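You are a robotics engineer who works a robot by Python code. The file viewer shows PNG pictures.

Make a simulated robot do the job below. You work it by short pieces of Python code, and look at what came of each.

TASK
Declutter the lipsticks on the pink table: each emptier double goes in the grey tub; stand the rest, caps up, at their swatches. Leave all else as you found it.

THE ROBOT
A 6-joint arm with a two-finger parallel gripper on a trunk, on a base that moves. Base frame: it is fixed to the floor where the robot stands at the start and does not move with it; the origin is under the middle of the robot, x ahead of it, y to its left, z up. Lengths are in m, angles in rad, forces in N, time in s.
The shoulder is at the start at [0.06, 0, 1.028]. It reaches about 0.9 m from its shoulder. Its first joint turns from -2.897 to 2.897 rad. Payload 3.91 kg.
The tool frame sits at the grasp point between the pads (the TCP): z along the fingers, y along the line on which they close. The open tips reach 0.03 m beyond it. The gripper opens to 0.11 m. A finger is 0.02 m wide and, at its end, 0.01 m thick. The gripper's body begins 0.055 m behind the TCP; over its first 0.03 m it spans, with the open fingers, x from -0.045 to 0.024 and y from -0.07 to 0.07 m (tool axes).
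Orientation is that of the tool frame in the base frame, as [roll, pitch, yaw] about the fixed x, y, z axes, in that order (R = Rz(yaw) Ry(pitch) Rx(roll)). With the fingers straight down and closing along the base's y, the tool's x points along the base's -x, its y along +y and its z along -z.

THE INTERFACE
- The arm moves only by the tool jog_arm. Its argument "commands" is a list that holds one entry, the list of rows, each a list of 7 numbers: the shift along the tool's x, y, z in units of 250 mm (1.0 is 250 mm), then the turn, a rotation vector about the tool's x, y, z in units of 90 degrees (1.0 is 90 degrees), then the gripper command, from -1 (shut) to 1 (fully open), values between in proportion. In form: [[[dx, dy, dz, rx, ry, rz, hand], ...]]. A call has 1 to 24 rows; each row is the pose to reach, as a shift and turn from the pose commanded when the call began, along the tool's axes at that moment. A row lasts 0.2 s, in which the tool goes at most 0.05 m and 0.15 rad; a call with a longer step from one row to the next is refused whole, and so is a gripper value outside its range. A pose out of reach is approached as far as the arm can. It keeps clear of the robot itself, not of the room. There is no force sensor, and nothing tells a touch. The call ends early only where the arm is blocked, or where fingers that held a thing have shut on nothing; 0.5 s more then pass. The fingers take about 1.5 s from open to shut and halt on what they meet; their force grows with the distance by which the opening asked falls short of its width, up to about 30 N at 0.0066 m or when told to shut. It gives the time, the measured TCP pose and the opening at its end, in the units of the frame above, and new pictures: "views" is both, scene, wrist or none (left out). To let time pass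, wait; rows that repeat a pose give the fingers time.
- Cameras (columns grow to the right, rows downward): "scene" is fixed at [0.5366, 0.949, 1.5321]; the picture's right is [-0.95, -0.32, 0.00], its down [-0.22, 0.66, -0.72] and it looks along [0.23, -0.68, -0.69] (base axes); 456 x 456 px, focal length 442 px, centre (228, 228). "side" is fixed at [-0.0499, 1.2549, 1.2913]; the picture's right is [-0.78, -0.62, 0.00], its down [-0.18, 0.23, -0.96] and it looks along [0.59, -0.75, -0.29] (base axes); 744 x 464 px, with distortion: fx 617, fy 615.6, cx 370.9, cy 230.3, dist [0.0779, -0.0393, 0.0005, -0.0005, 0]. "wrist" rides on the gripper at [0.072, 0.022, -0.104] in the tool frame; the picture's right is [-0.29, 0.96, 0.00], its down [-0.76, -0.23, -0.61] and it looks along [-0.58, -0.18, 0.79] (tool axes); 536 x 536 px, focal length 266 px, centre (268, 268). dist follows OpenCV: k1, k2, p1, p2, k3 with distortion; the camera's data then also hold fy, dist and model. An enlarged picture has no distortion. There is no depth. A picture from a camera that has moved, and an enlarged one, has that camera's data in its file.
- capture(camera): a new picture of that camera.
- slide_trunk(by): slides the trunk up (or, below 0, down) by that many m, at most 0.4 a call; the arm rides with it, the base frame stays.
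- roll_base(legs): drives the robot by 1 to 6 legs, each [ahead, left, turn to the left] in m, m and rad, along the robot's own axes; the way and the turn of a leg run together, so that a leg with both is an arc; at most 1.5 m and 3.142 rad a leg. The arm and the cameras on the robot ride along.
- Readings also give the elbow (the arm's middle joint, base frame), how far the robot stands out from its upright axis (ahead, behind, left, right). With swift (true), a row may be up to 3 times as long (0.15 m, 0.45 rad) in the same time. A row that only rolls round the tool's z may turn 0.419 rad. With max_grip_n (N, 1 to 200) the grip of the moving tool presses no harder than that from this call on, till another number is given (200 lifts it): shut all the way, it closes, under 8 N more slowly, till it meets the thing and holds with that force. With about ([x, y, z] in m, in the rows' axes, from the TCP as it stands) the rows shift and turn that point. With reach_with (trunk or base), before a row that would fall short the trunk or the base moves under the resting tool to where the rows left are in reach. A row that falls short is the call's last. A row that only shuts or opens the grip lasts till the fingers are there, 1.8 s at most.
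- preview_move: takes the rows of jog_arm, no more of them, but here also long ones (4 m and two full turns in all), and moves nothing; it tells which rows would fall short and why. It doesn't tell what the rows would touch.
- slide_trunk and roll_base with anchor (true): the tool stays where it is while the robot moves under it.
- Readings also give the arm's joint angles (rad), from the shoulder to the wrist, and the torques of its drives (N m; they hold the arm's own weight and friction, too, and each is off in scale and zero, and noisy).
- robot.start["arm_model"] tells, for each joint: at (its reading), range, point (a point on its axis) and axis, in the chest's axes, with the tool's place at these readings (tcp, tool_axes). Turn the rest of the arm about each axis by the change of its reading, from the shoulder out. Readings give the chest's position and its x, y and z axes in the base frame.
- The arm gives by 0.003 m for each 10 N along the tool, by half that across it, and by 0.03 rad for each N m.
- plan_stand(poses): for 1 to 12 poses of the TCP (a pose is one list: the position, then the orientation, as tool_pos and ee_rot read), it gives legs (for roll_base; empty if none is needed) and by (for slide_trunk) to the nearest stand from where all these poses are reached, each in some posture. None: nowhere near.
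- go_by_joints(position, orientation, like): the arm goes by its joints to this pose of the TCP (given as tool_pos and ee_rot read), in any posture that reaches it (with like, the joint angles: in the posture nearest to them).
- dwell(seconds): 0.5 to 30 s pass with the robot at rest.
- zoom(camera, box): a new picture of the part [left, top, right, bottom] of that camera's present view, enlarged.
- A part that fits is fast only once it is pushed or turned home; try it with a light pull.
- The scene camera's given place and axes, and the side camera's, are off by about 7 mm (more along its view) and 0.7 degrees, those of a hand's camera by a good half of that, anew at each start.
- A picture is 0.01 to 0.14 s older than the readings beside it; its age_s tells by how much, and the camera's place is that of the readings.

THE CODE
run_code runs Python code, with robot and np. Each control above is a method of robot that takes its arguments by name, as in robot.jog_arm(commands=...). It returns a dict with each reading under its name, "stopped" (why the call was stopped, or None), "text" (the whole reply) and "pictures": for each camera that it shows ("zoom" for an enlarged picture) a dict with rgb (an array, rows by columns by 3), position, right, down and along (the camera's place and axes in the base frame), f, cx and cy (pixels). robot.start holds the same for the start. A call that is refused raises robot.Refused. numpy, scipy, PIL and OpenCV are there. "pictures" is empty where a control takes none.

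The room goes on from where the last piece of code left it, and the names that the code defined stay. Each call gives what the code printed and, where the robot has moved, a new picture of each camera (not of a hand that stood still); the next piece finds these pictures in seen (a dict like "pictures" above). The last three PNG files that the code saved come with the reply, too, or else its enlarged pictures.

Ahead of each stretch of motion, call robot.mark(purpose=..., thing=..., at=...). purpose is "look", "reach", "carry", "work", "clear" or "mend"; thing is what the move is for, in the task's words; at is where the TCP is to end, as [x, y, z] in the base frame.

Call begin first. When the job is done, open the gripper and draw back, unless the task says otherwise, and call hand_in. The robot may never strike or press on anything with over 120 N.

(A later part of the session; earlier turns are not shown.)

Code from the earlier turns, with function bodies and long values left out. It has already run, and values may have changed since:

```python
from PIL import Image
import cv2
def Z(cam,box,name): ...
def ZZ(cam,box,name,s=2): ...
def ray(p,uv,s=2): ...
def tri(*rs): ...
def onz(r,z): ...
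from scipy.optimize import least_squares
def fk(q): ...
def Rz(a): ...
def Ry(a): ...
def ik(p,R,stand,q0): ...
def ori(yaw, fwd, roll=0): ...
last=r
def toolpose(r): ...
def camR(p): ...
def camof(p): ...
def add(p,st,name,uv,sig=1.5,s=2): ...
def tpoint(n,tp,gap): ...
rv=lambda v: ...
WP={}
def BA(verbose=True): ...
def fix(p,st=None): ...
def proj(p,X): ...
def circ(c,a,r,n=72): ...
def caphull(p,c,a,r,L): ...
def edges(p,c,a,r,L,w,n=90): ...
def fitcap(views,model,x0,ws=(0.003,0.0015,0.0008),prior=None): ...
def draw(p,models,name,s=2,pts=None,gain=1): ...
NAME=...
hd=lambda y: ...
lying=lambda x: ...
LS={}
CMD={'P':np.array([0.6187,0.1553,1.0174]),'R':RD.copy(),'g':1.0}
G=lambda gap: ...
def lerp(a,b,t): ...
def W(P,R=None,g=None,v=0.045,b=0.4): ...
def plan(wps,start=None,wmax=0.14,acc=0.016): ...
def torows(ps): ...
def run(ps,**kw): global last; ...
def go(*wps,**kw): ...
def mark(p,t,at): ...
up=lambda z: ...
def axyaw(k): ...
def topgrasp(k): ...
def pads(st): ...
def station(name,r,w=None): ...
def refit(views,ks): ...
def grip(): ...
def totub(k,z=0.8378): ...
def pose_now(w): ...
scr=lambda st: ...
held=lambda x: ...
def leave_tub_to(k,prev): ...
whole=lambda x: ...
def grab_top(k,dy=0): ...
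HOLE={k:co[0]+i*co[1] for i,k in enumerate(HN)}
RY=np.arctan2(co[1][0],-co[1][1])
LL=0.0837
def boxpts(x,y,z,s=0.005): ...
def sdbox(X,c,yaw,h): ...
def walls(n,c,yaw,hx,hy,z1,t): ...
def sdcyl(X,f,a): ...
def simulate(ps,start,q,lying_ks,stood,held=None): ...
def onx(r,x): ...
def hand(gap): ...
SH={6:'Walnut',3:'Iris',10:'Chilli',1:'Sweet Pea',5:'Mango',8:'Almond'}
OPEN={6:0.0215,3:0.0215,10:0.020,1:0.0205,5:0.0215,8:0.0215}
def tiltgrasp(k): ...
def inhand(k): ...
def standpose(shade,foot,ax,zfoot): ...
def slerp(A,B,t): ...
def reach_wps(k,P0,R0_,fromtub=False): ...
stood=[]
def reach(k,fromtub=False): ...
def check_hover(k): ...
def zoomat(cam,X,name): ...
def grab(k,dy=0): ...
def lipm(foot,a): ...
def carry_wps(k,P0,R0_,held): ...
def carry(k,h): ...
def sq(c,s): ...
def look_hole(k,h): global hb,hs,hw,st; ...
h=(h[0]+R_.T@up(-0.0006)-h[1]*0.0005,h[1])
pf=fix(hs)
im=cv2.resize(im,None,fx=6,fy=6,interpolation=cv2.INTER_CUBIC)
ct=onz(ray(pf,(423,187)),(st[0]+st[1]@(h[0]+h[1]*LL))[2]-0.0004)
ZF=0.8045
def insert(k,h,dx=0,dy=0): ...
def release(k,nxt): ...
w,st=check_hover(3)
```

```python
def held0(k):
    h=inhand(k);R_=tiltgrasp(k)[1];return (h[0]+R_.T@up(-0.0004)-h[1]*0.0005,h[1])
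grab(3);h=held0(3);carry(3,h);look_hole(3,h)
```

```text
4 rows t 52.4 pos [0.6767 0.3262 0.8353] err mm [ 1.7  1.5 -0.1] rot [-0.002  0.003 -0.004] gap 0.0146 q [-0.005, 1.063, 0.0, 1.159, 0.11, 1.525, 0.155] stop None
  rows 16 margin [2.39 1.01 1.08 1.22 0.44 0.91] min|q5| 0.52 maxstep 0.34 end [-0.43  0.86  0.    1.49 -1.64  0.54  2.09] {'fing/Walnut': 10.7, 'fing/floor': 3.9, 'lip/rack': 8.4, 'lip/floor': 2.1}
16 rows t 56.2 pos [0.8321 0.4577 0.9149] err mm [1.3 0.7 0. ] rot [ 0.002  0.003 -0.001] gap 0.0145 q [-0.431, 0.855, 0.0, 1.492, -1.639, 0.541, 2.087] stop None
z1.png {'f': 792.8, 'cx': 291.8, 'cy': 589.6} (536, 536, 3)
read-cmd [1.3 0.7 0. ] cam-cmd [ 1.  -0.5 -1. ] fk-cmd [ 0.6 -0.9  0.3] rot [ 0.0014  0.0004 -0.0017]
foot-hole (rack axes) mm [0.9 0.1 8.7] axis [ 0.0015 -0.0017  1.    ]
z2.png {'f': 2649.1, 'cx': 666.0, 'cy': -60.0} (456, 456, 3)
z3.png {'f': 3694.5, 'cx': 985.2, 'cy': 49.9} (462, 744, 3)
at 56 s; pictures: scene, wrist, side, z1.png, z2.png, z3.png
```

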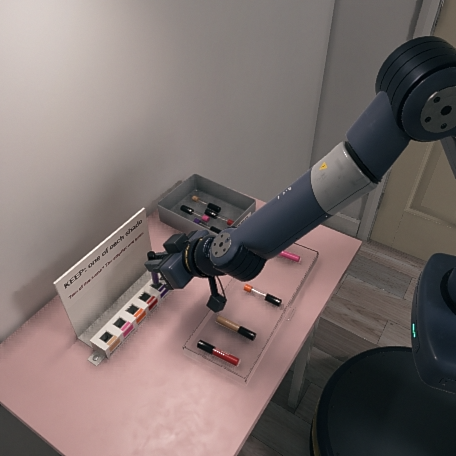

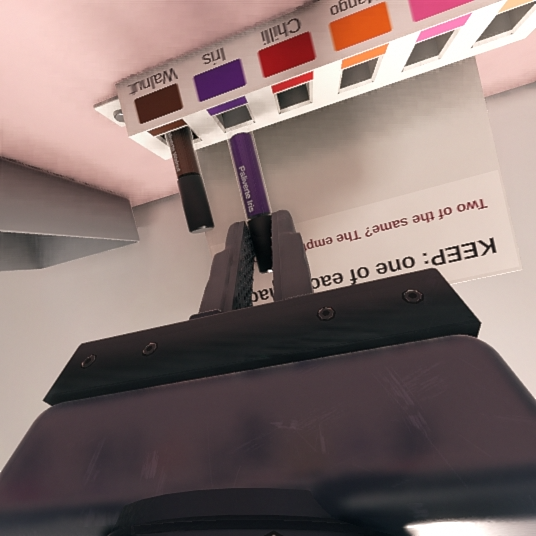

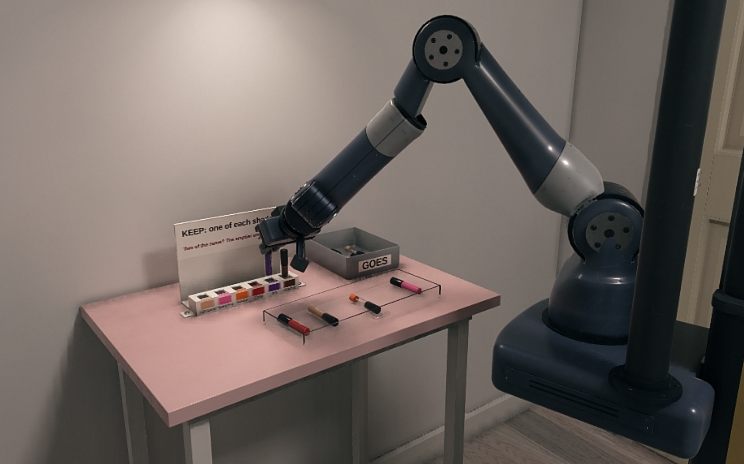

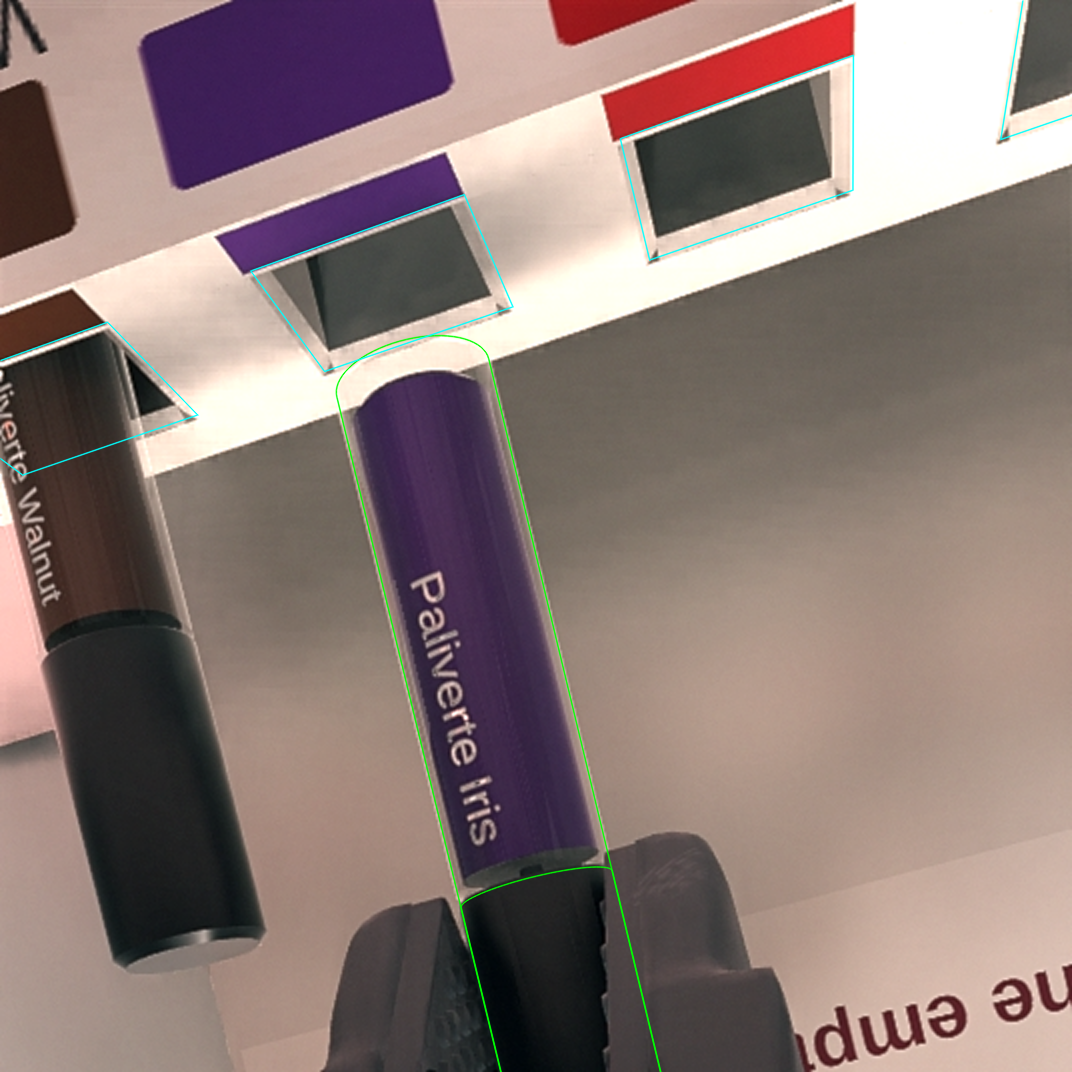

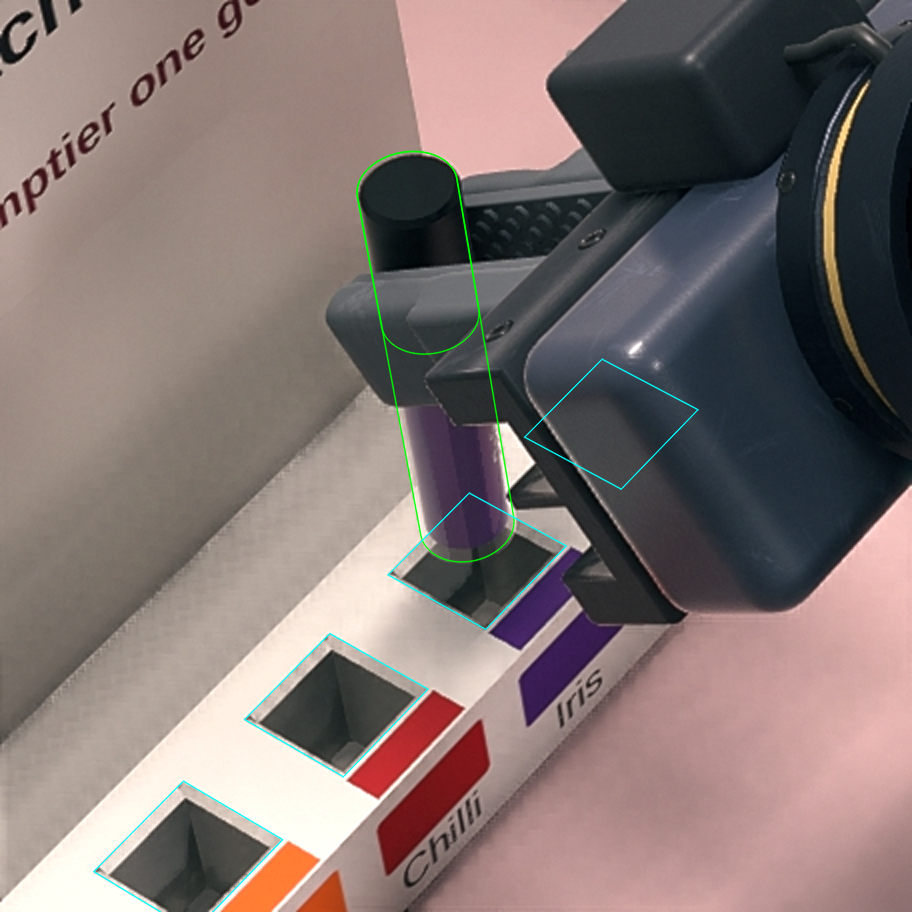

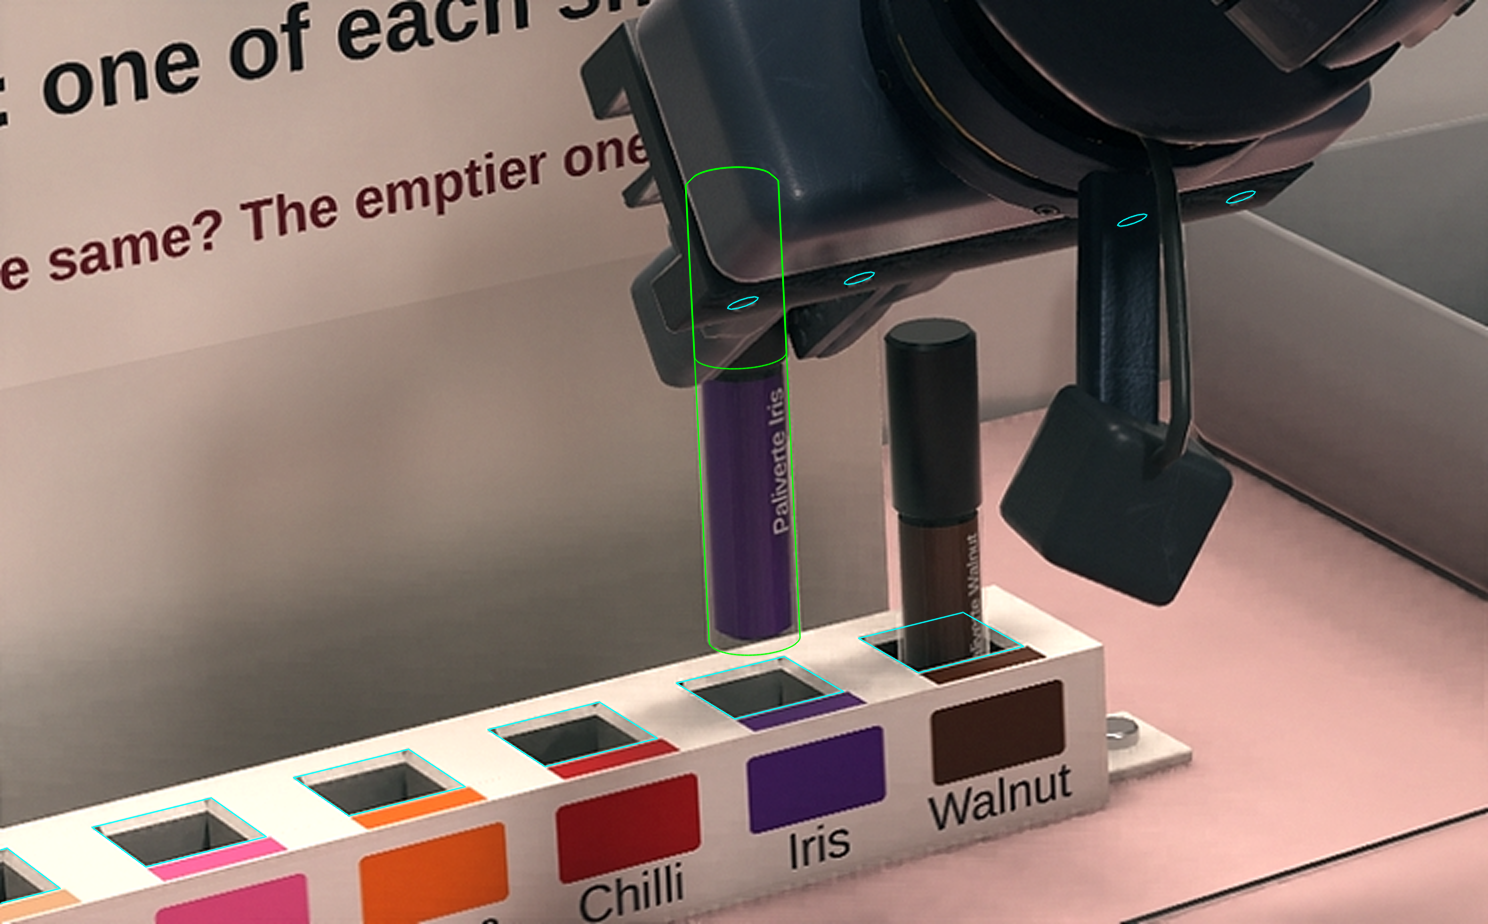

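```python
def seated(k,h):
    w=robot.zoom(camera='wrist',box=[170,70,350,250])['pictures']['zoom'];s=pose_now(w);z=(s[0]+s[1]@h[0])[2]
    Image.fromarray(np.hstack([hw['rgb'],w['rgb']])).save('z3.png');print('foot z',z,last['joint torques']);assert z<0.8062
insert(3,h,-0.0006,-0.0005);seated(3,h)
release(3,10);reach(10);w,st=check_hover(10)
b=zoomat('side',st[0],'z2.png');draw(fix(b),[lying(LS[10])],'z2.png',pts=pads(st)+scr(st),gain=1.5)
```

```text
5 rows t 57.6 pos [0.8306 0.4569 0.8806] err mm [ 0.5  0.2 -0.4] rot [ 0.002  0.003 -0.001] gap 0.0145 q [-0.431, 0.925, 0.0, 1.492, -1.756, 0.552, 2.225] stop None
read-cmd [ 0.5  0.2 -0.4] cam-cmd [ 0.4  1.2 -0.4] fk-cmd [ 0.8 -1.1  1.5] rot [ 0.0017 -0.0007 -0.0005]
foot z 0.8047295291375516 [0.13, -19.88, 0.13, -5.04, -0.41, 0.72, 0.08]
1 rows t 58.1 pos [0.8304 0.4574 0.8807] err mm [ 0.3  0.7 -0.3] rot [ 0.001  0.003 -0.003] gap 0.0199 q [-0.433, 0.925, 0.0, 1.491, -1.751, 0.552, 2.22] stop None
  rows 16 margin [2.38 0.87 0.73 1.11 0.31 0.78] min|q5| 0.52 maxstep 0.37 end [-0.37  1.19  0.    0.77  0.27  1.65  0.5 ] {'fing/tray': 3.6, 'fing/L10': 10.4, 'fing/Walnut': 7.0, 'fing/Iris': 1.5}
16 rows t 61.8 pos [0.7193 0.5415 0.8575] err mm [-0.1  0.3 -0.5] rot [-0.003  0.002  0.001] gap 0.0199 q [-0.367, 1.192, 0.0, 0.771, 0.267, 1.653, 0.496] stop None
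z1.png {'f': 528.5, 'cx': 274.0, 'cy': 412.9} (536, 536, 3)
read-cmd [-0.1  0.3 -0.5] cam-cmd [ 0.9  0.3 -0.9] fk-cmd [-0.5  0.6  1.2] rot [-0.0021 -0.0003  0.0004]
seen - model mm [-0.0168 -0.2488] [37] 0.08236739604783093 in tool [-0.0188 -0.0005  0.0426]
z2.png {'f': 3698.4, 'cx': 902.2, 'cy': -159.6} (462, 744, 3)
at 62 s; pictures: scene, wrist, side, z3.png, z1.png, z2.png
```

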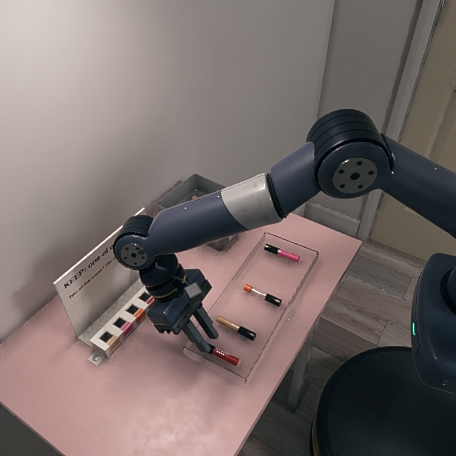

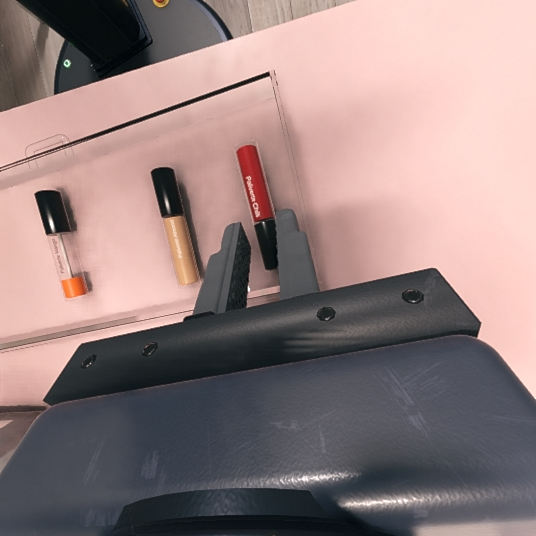

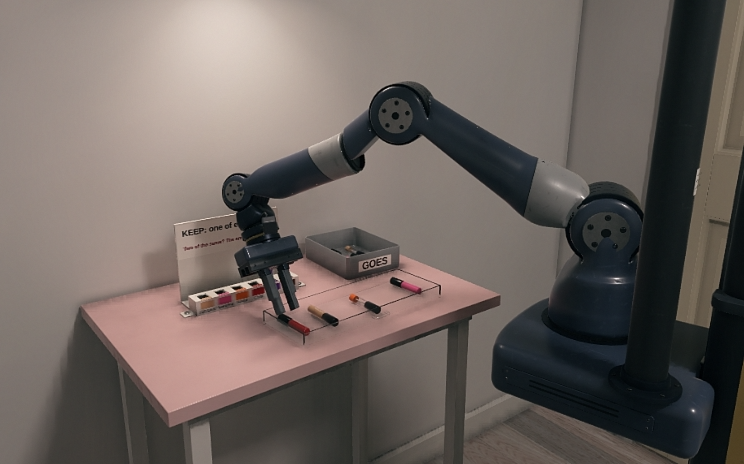

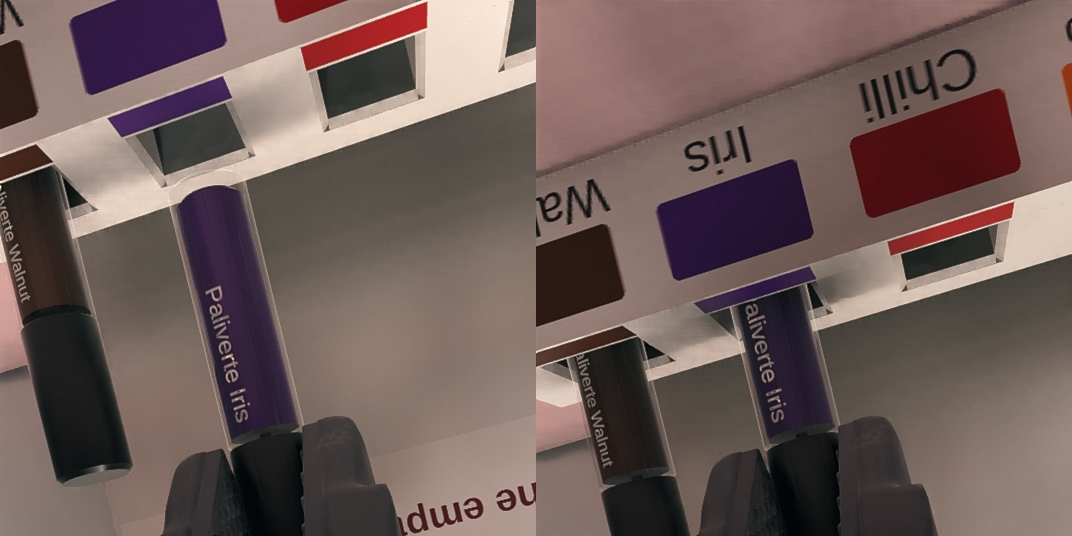

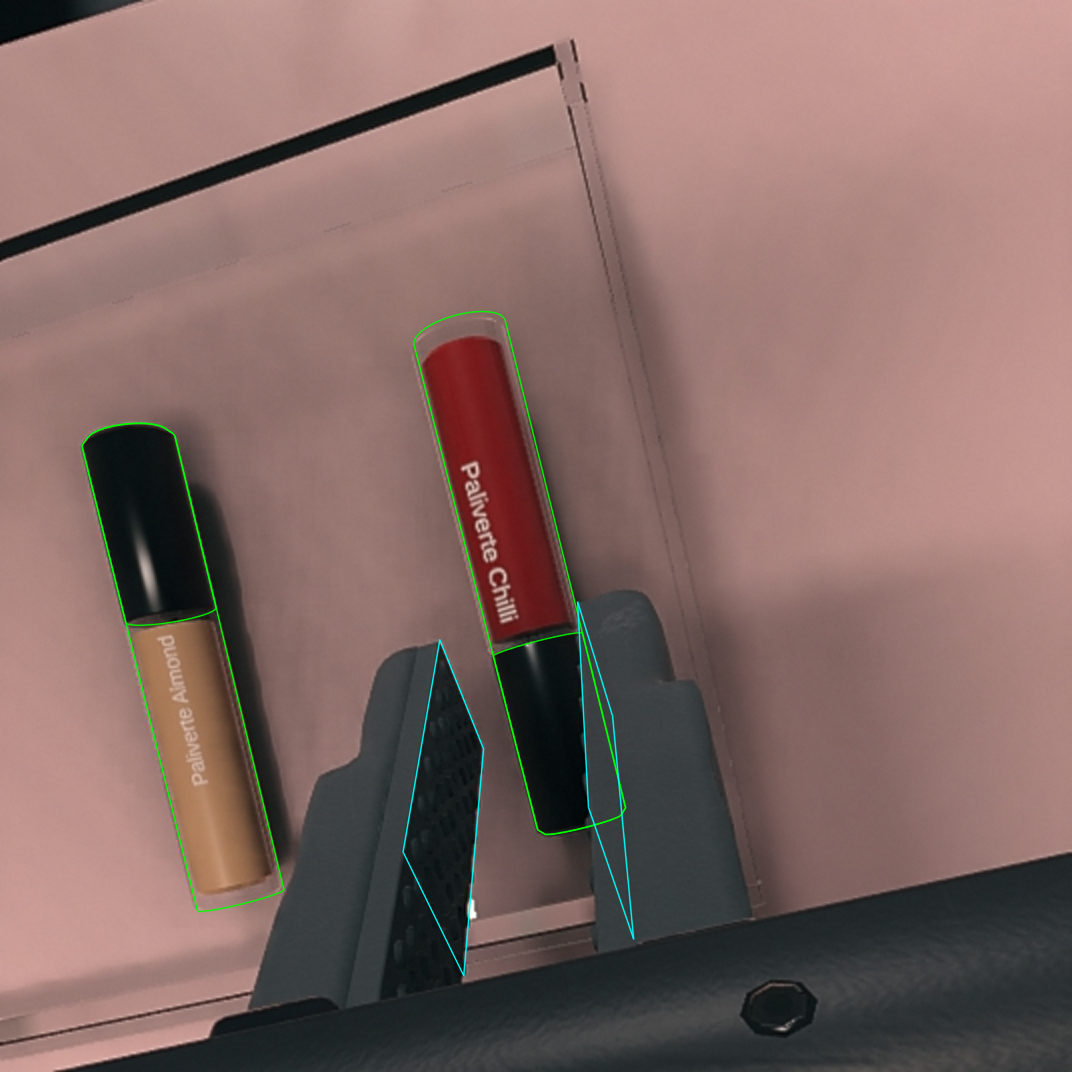

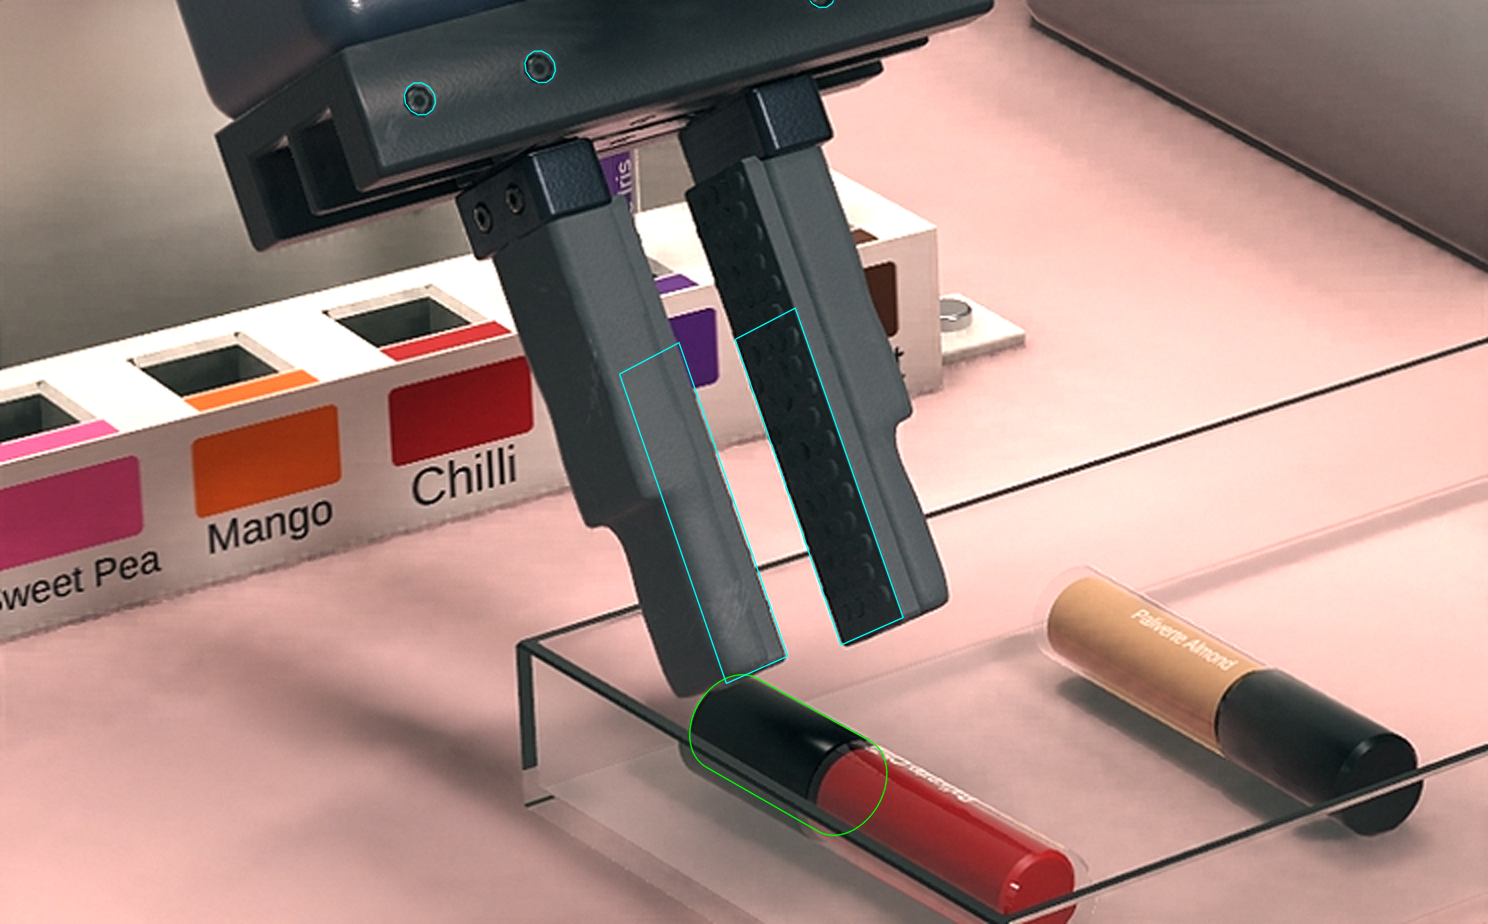

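```python
grab(10,-0.0008);h=held0(10);carry(10,h);look_hole(10,h)
```

```text
4 rows t 64.1 pos [0.7194 0.5409 0.8348] err mm [ 0.2  0.5 -1.2] rot [-0.006  0.005  0.002] gap 0.0143 q [-0.363, 1.229, 0.0, 0.771, 0.264, 1.621, 0.487] stop None
  rows 16 margin [2.32 0.84 0.74 1.18 0.35 0.84] min|q5| 0.6 maxstep 0.3 end [-0.5   0.92  0.    1.42 -1.68  0.63  2.16] {'fing/tray': 3.7, 'fing/Iris': 10.2, 'fing/floor': 3.9, 'lip/tray': 13.0, 'lip/rack': 8.4, 'lip/floor': 2.1}
16 rows t 67.7 pos [0.8396 0.492  0.9118] err mm [ 0.5 -0.1 -0.9] rot [-0.004  0.006  0.005] gap 0.0143 q [-0.499, 0.911, 0.0, 1.429, -1.684, 0.625, 2.152] stop None
z1.png {'f': 792.8, 'cx': 291.8, 'cy': 589.6} (536, 536, 3)
read-cmd [ 0.5 -0.1 -0.9] cam-cmd [ 0.2 -1.9  0.6] fk-cmd [-0.4 -1.2  1.4] rot [-0.0059  0.0033  0.0021]
foot-hole (rack axes) mm [ 0.2 -1.3  9.3] axis [0.0037 0.004  1.    ]
z2.png {'f': 2649.1, 'cx': 738.0, 'cy': -132.0} (456, 456, 3)
z3.png {'f': 3698.4, 'cx': 1074.8, 'cy': 25.6} (462, 744, 3)
at 68 s; pictures: scene, wrist, side, z1.png, z2.png, z3.png
```

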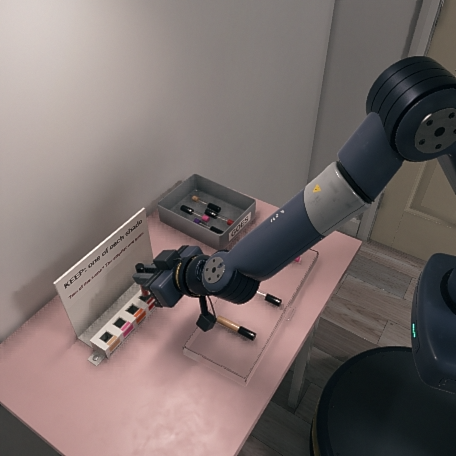

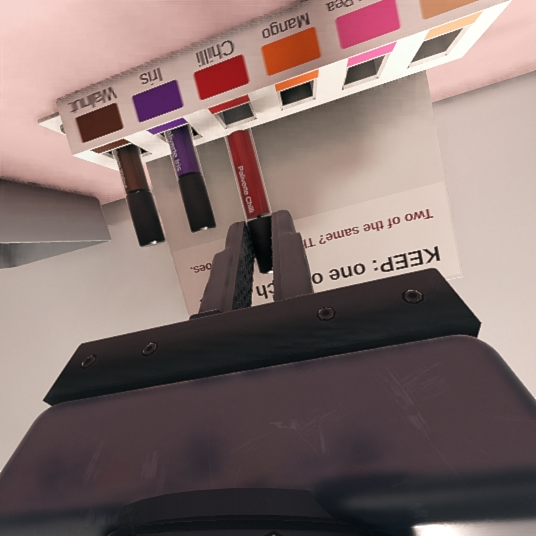

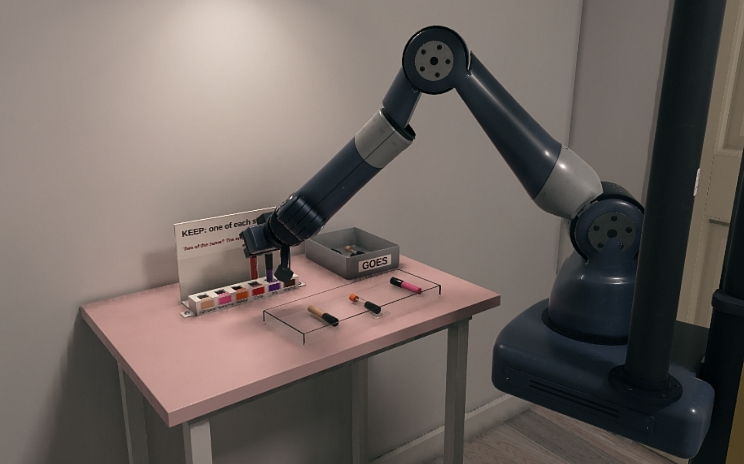

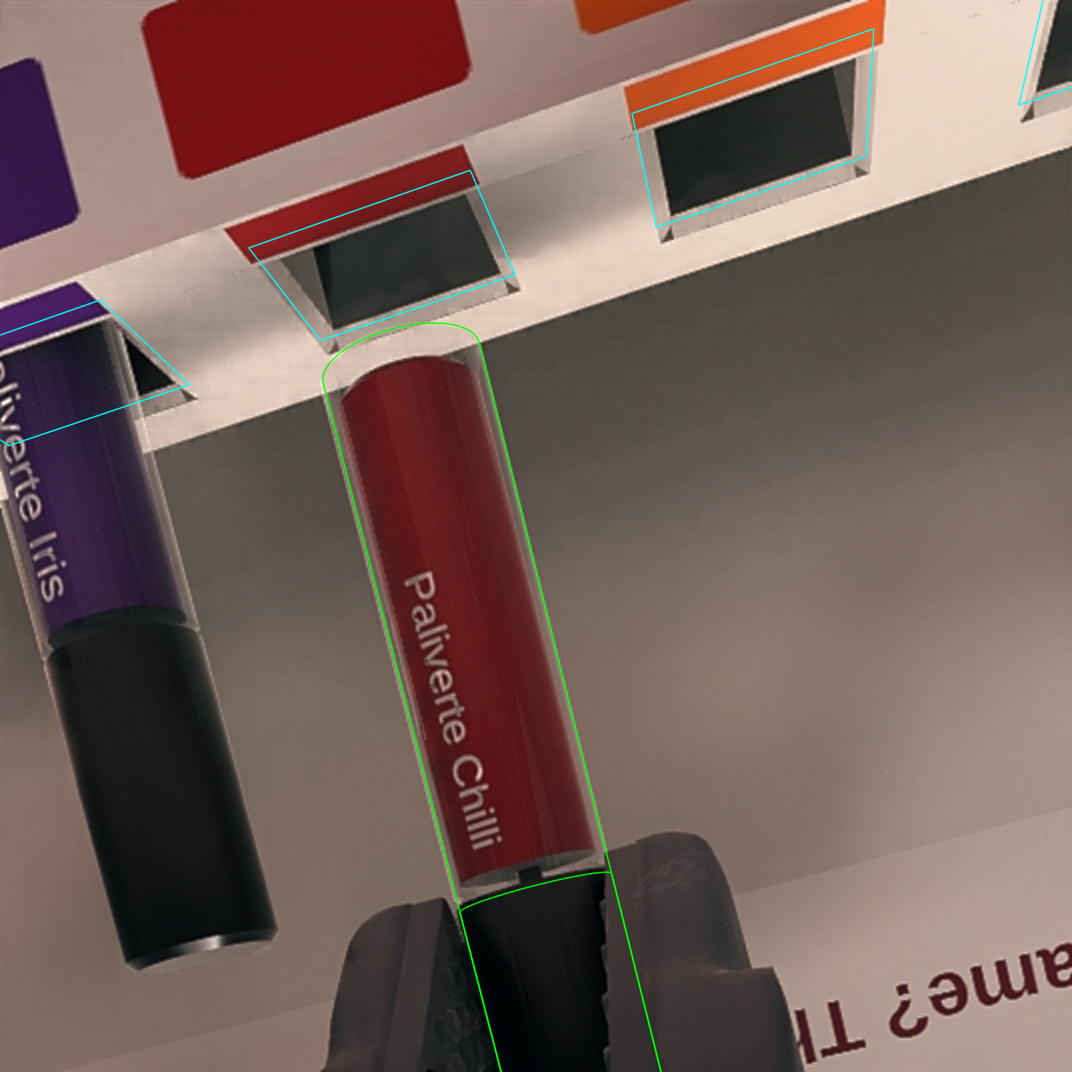

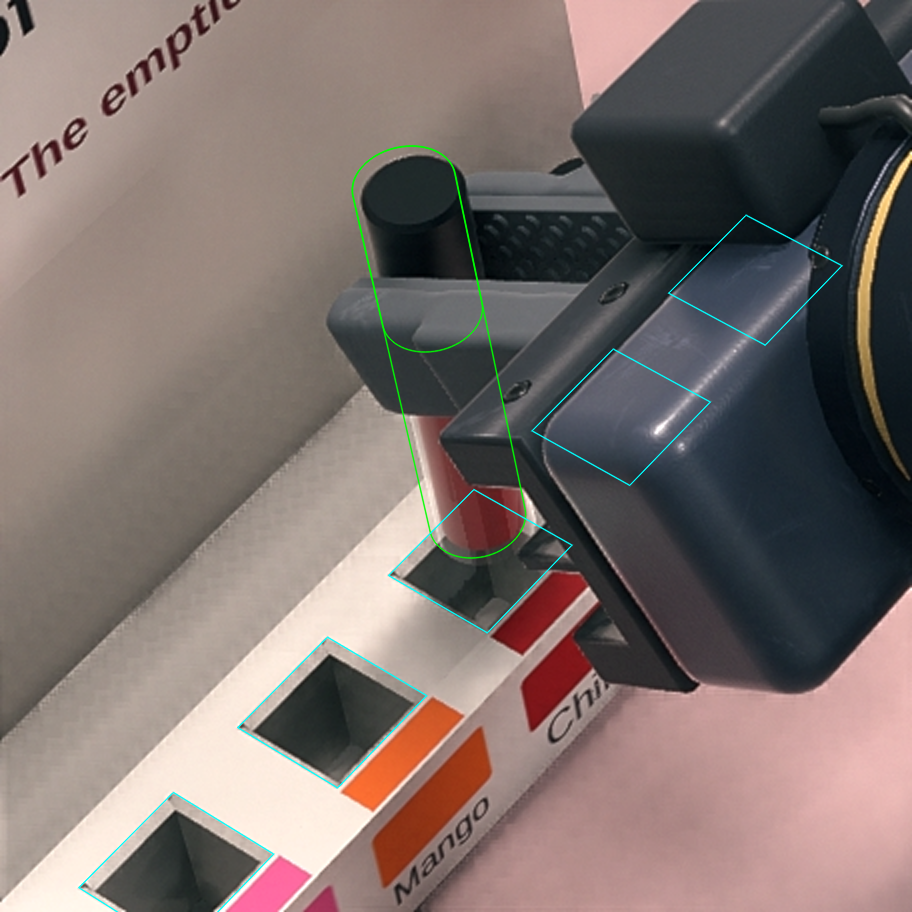

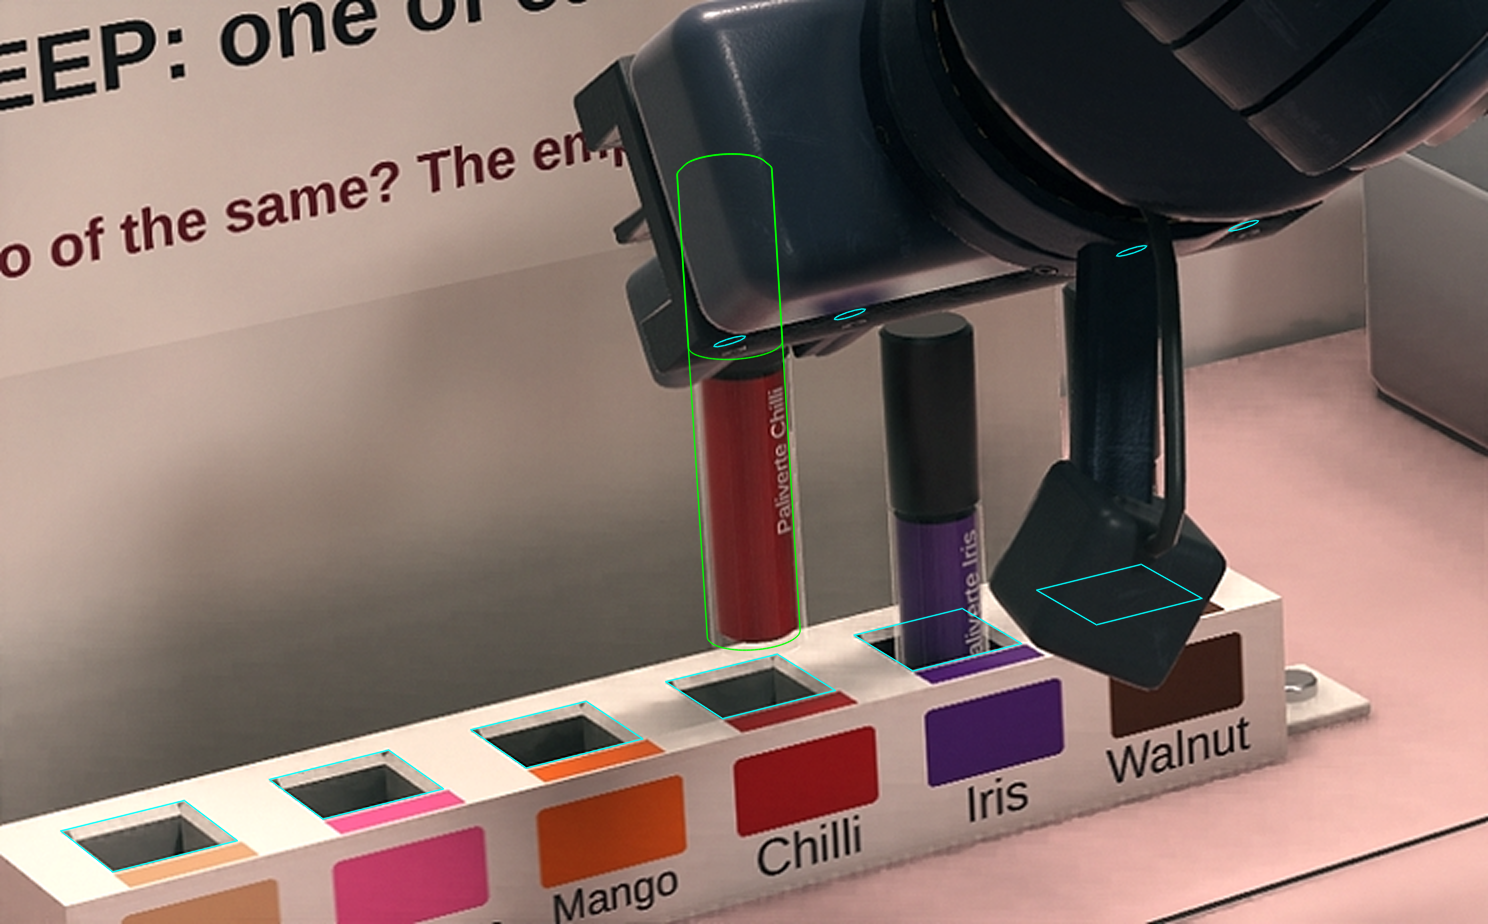

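```python
def strip(shade,c):  # swatch strip corner, from Iris's measured ones
    return WP['i'+c]+HOLE[shade]-HOLE['Iris']
def handfix(clicks,h,k):
    def f(x):
        p=fix(hw,(st[0]+x[:3],rv(x[3:])@st[1]));return np.r_[np.ravel([(proj(p,X)[0]*2-uv)/1.5 for X,uv in clicks]),x[:3]/0.002,x[3:]/0.002]
    s=least_squares(f,np.zeros(6),x_scale=1e-3);x=s.x;ft=st[0]+x[:3]+rv(x[3:])@st[1]@h[0]
    print('fix',x,'res',np.abs(s.fun).max().round(1),'foot-hole',(Rz(-RY)@(ft-HOLE[SH[k]])*1000).round(1))
handfix([(strip('Chilli','FR'),(224,230)),(strip('Chilli','FL'),(464,145)),(strip('Chilli','BL'),(480,184)),(strip('Chilli','BR'),(251,265)),(strip('Mango','FR'),(625,88)),(strip('Mango','BR'),(634,130)),(strip('Mango','BL'),(883,42)),(strip('Iris','FL'),(76,282))],h,10)
for p,uv in((hb,(757,625)),(hs,(484,517))):
    o,dd=ray(fix(p),uv);n=np.cross(dd,[0,0,1]);n/=np.linalg.norm(n);print('right dir in rack axes',Rz(-RY)@n,'offset mm',1000*(o-HOLE['Chilli'])@n)
```

```text
fix [-0.0008 -0.0003 -0.0015  0.001  -0.0003 -0.0005] res 1.0 foot-hole [-0.5 -1.7  7.8]
right dir in rack axes [-0.4397 -0.8982  0.    ] offset mm 1.699271328435631
right dir in rack axes [-0.6447 -0.7645  0.    ] offset mm 1.968357050389139
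at 68 s; pictures: none, as the robot has not moved
```

```python
ZF=0.8048
insert(10,h,0.0007,0.0015);seated(10,h)
release(10,1);reach(1);w,st=check_hover(1)
b=zoomat('side',st[0]+[0.03,0,0.02],'z2.png');draw(fix(b),[lying(LS[1])],'z2.png',pts=pads(st)+scr(st),gain=1.5)
```

```text
5 rows t 69.2 pos [0.84   0.4939 0.8787] err mm [-0.2  0.5 -0.4] rot [-0.004  0.006  0.005] gap 0.0143 q [-0.501, 0.986, 0.0, 1.417, -1.766, 0.637, 2.255] stop None
read-cmd [-0.2  0.5 -0.4] cam-cmd [-0.6 -0.3  0.2] fk-cmd [-0.9 -1.3  0.7] rot [-0.0031  0.0021  0.0027]
foot z 0.8049069691795275 [0.85, -20.12, 0.26, -5.63, -0.48, 0.85, 0.09]
1 rows t 70.3 pos [0.8404 0.494  0.8787] err mm [ 0.2  0.6 -0.4] rot [-0.005 -0.001  0.003] gap 0.0207 q [-0.503, 0.988, 0.0, 1.417, -1.773, 0.641, 2.264] stop None
  rows 17 margin [2.33 1.08 1.08 1.1  0.47 0.75] min|q5| 0.48 maxstep 0.38 end [0.1  0.97 0.   1.23 0.03 1.47 0.05] {'fing/tray': 4.5, 'fing/L1': 10.5, 'fing/Iris': 8.8, 'fing/Chilli': 0.8}
17 rows t 74.3 pos [0.6673 0.2629 0.8588] err mm [-0.9  0.6  0.8] rot [-0.004  0.003  0.003] gap 0.0207 q [0.103, 0.972, 0.0, 1.234, 0.031, 1.477, 0.052] stop None
z1.png {'f': 528.5, 'cx': 274.0, 'cy': 412.9} (536, 536, 3)
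read-cmd [-0.9  0.6  0.8] cam-cmd [ 1.3 -1.2  0.9] fk-cmd [-0.4 -0.9  1.3] rot [-0.002   0.0007  0.0017]
seen - model mm [-0.5103  0.5135] [3] 0.04581573196565214 in tool [-0.0188  0.001   0.0439]
z2.png {'f': 3694.5, 'cx': 293.7, 'cy': 121.8} (462, 744, 3)
at 74 s; pictures: scene, wrist, side, z3.png, z1.png, z2.png
```

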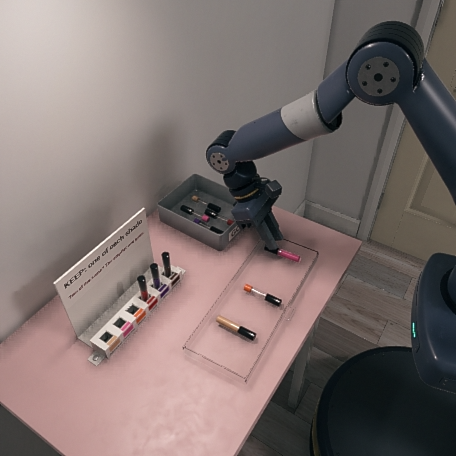

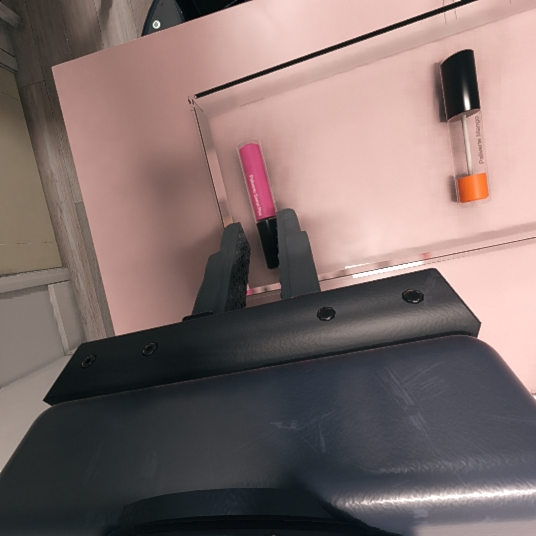

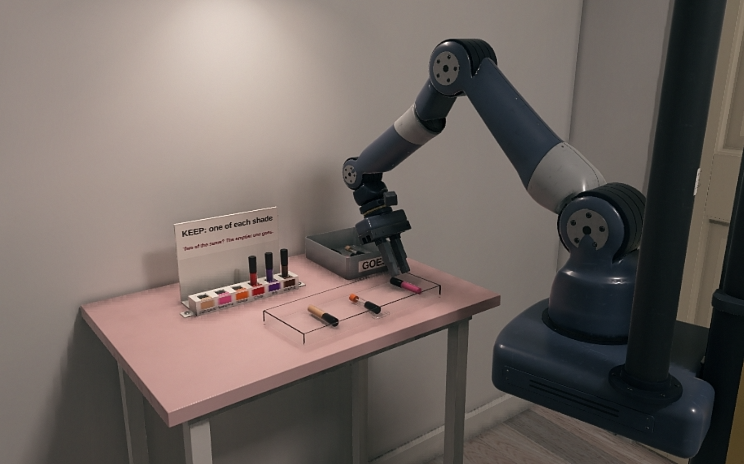

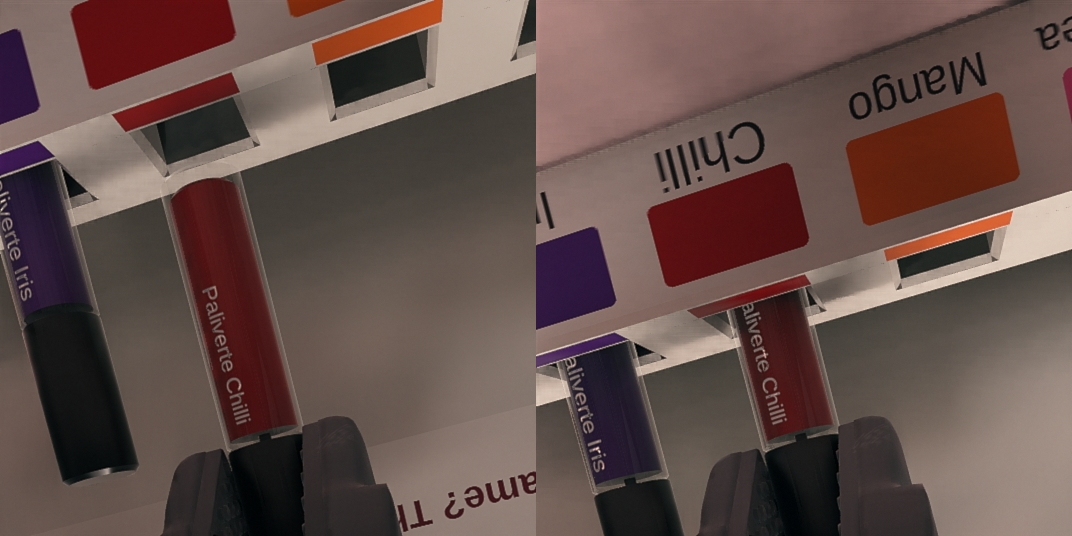

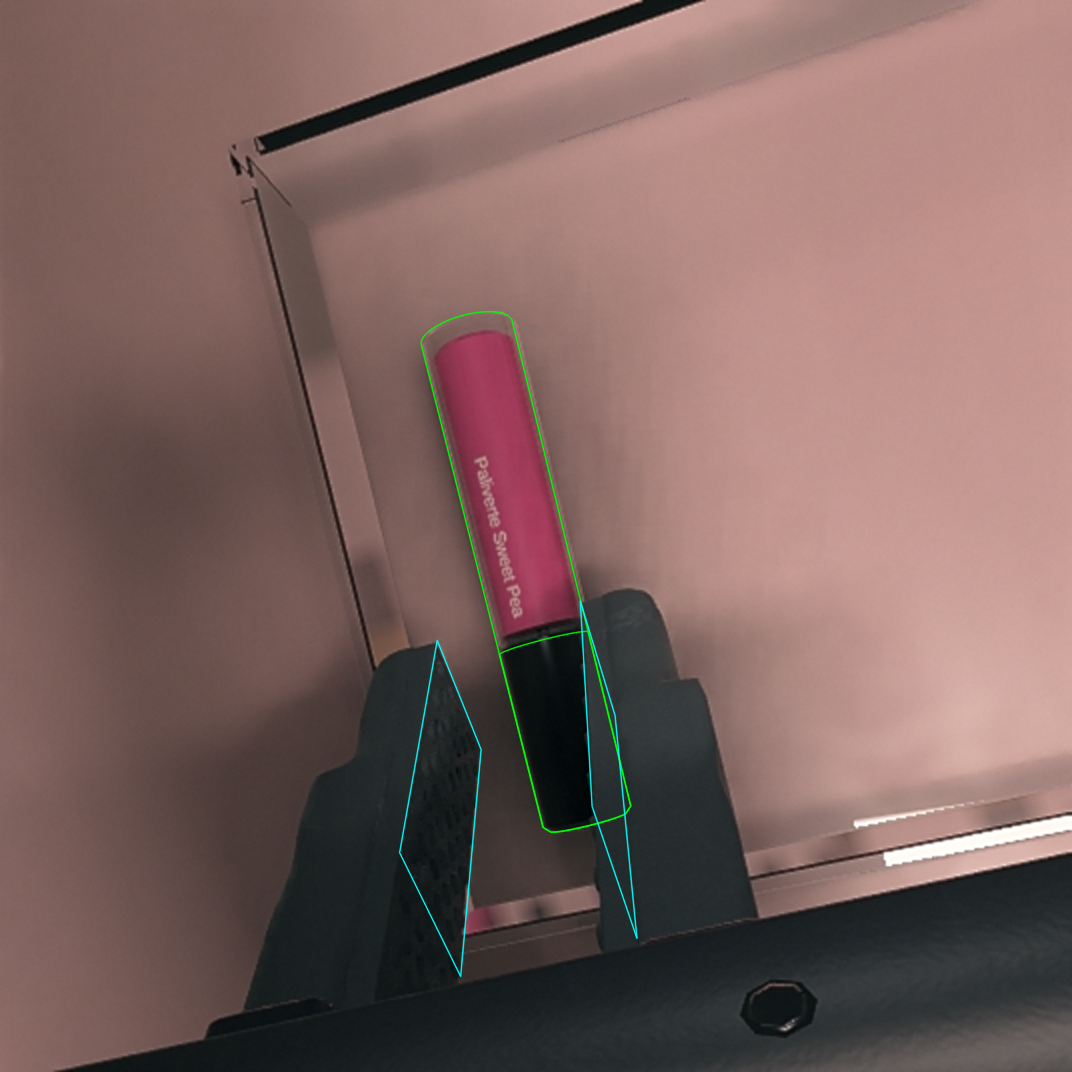

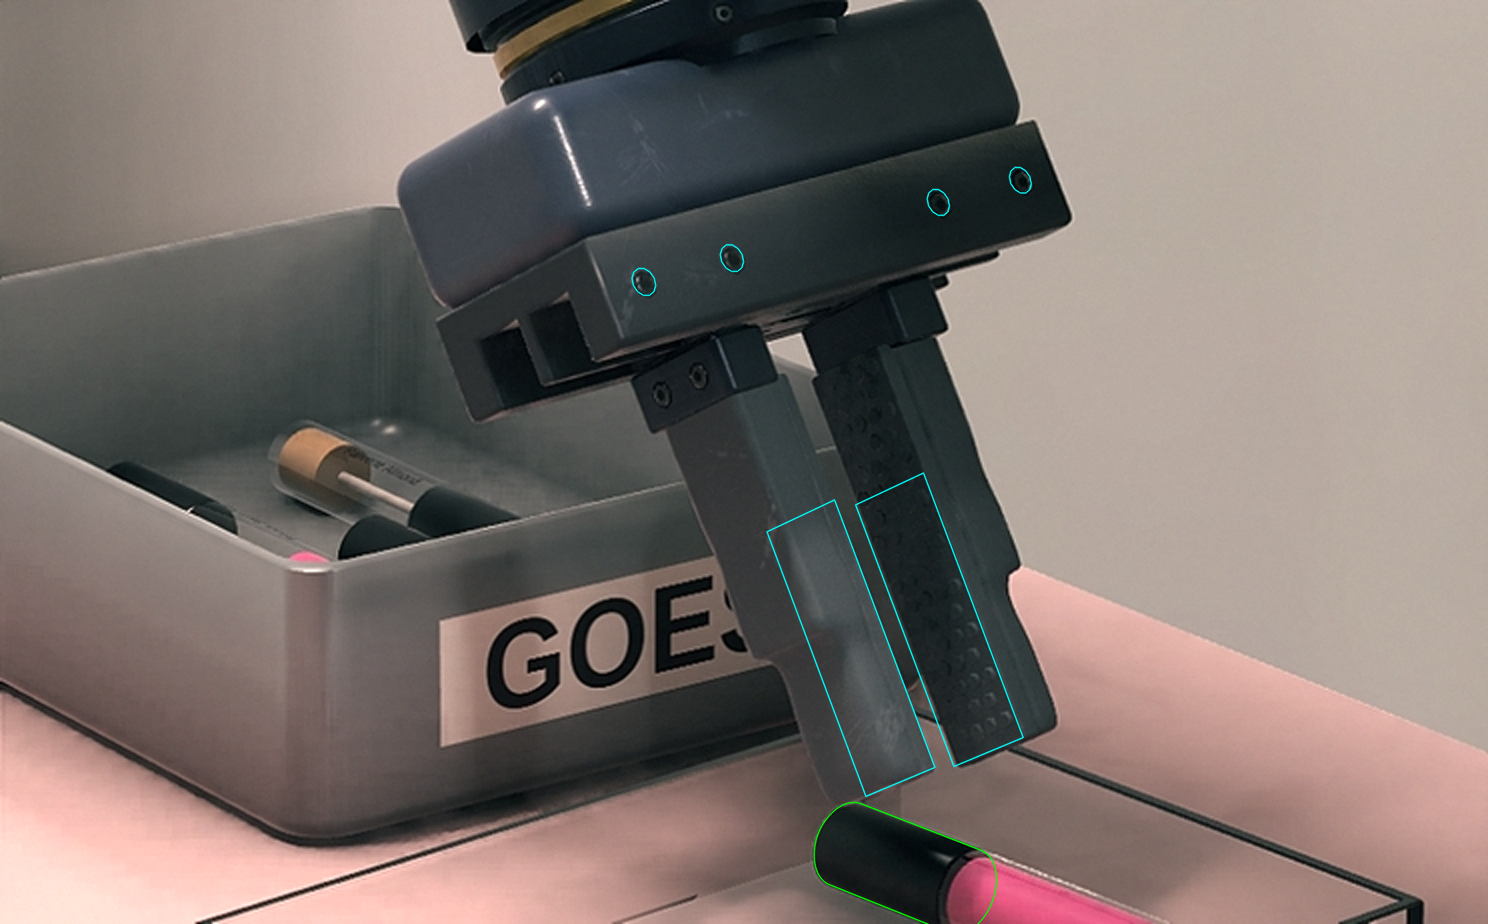

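```python
grab(1,0.0008);h=held0(1);carry(1,h);look_hole(1,h)
```

```text
4 rows t 75.9 pos [0.6697 0.263  0.8365] err mm [ 1.4 -0.1  0.5] rot [-0.003  0.005  0.003] gap 0.015 q [0.101, 1.016, 0.0, 1.229, 0.031, 1.44, 0.054] stop None
  rows 16 margin [2.23 1.04 1.17 1.39 0.52 1.04] min|q5| 0.64 maxstep 0.27 end [-0.6   1.02  0.    1.21 -1.47  0.7   1.97] {'fing/tray': 4.5, 'fing/floor': 3.9, 'body/tub': 12.3, 'lip/tray': 11.5, 'lip/rack': 8.4, 'lip/floor': 2.1}
16 rows t 79.4 pos [0.8567 0.5613 0.913 ] err mm [-0.2 -0.6  0.3] rot [-0.    -0.     0.003] gap 0.0148 q [-0.597, 1.011, 0.0, 1.213, -1.47, 0.698, 1.967] stop None
z1.png {'f': 792.8, 'cx': 291.8, 'cy': 589.6} (536, 536, 3)
read-cmd [-0.2 -0.6  0.3] cam-cmd [-0.4  1.1 -1. ] fk-cmd [-0.6 -1.1  0.5] rot [-0.0011  0.0001  0.0008]
foot-hole (rack axes) mm [-0.4 -0.3  8.9] axis [ 0.0005 -0.0001  1.    ]
z2.png {'f': 2649.1, 'cx': 894.0, 'cy': -288.0} (456, 456, 3)
z3.png {'f': 3702.4, 'cx': 1276.7, 'cy': -22.0} (462, 744, 3)
at 79 s; pictures: scene, wrist, side, z1.png, z2.png, z3.png
```

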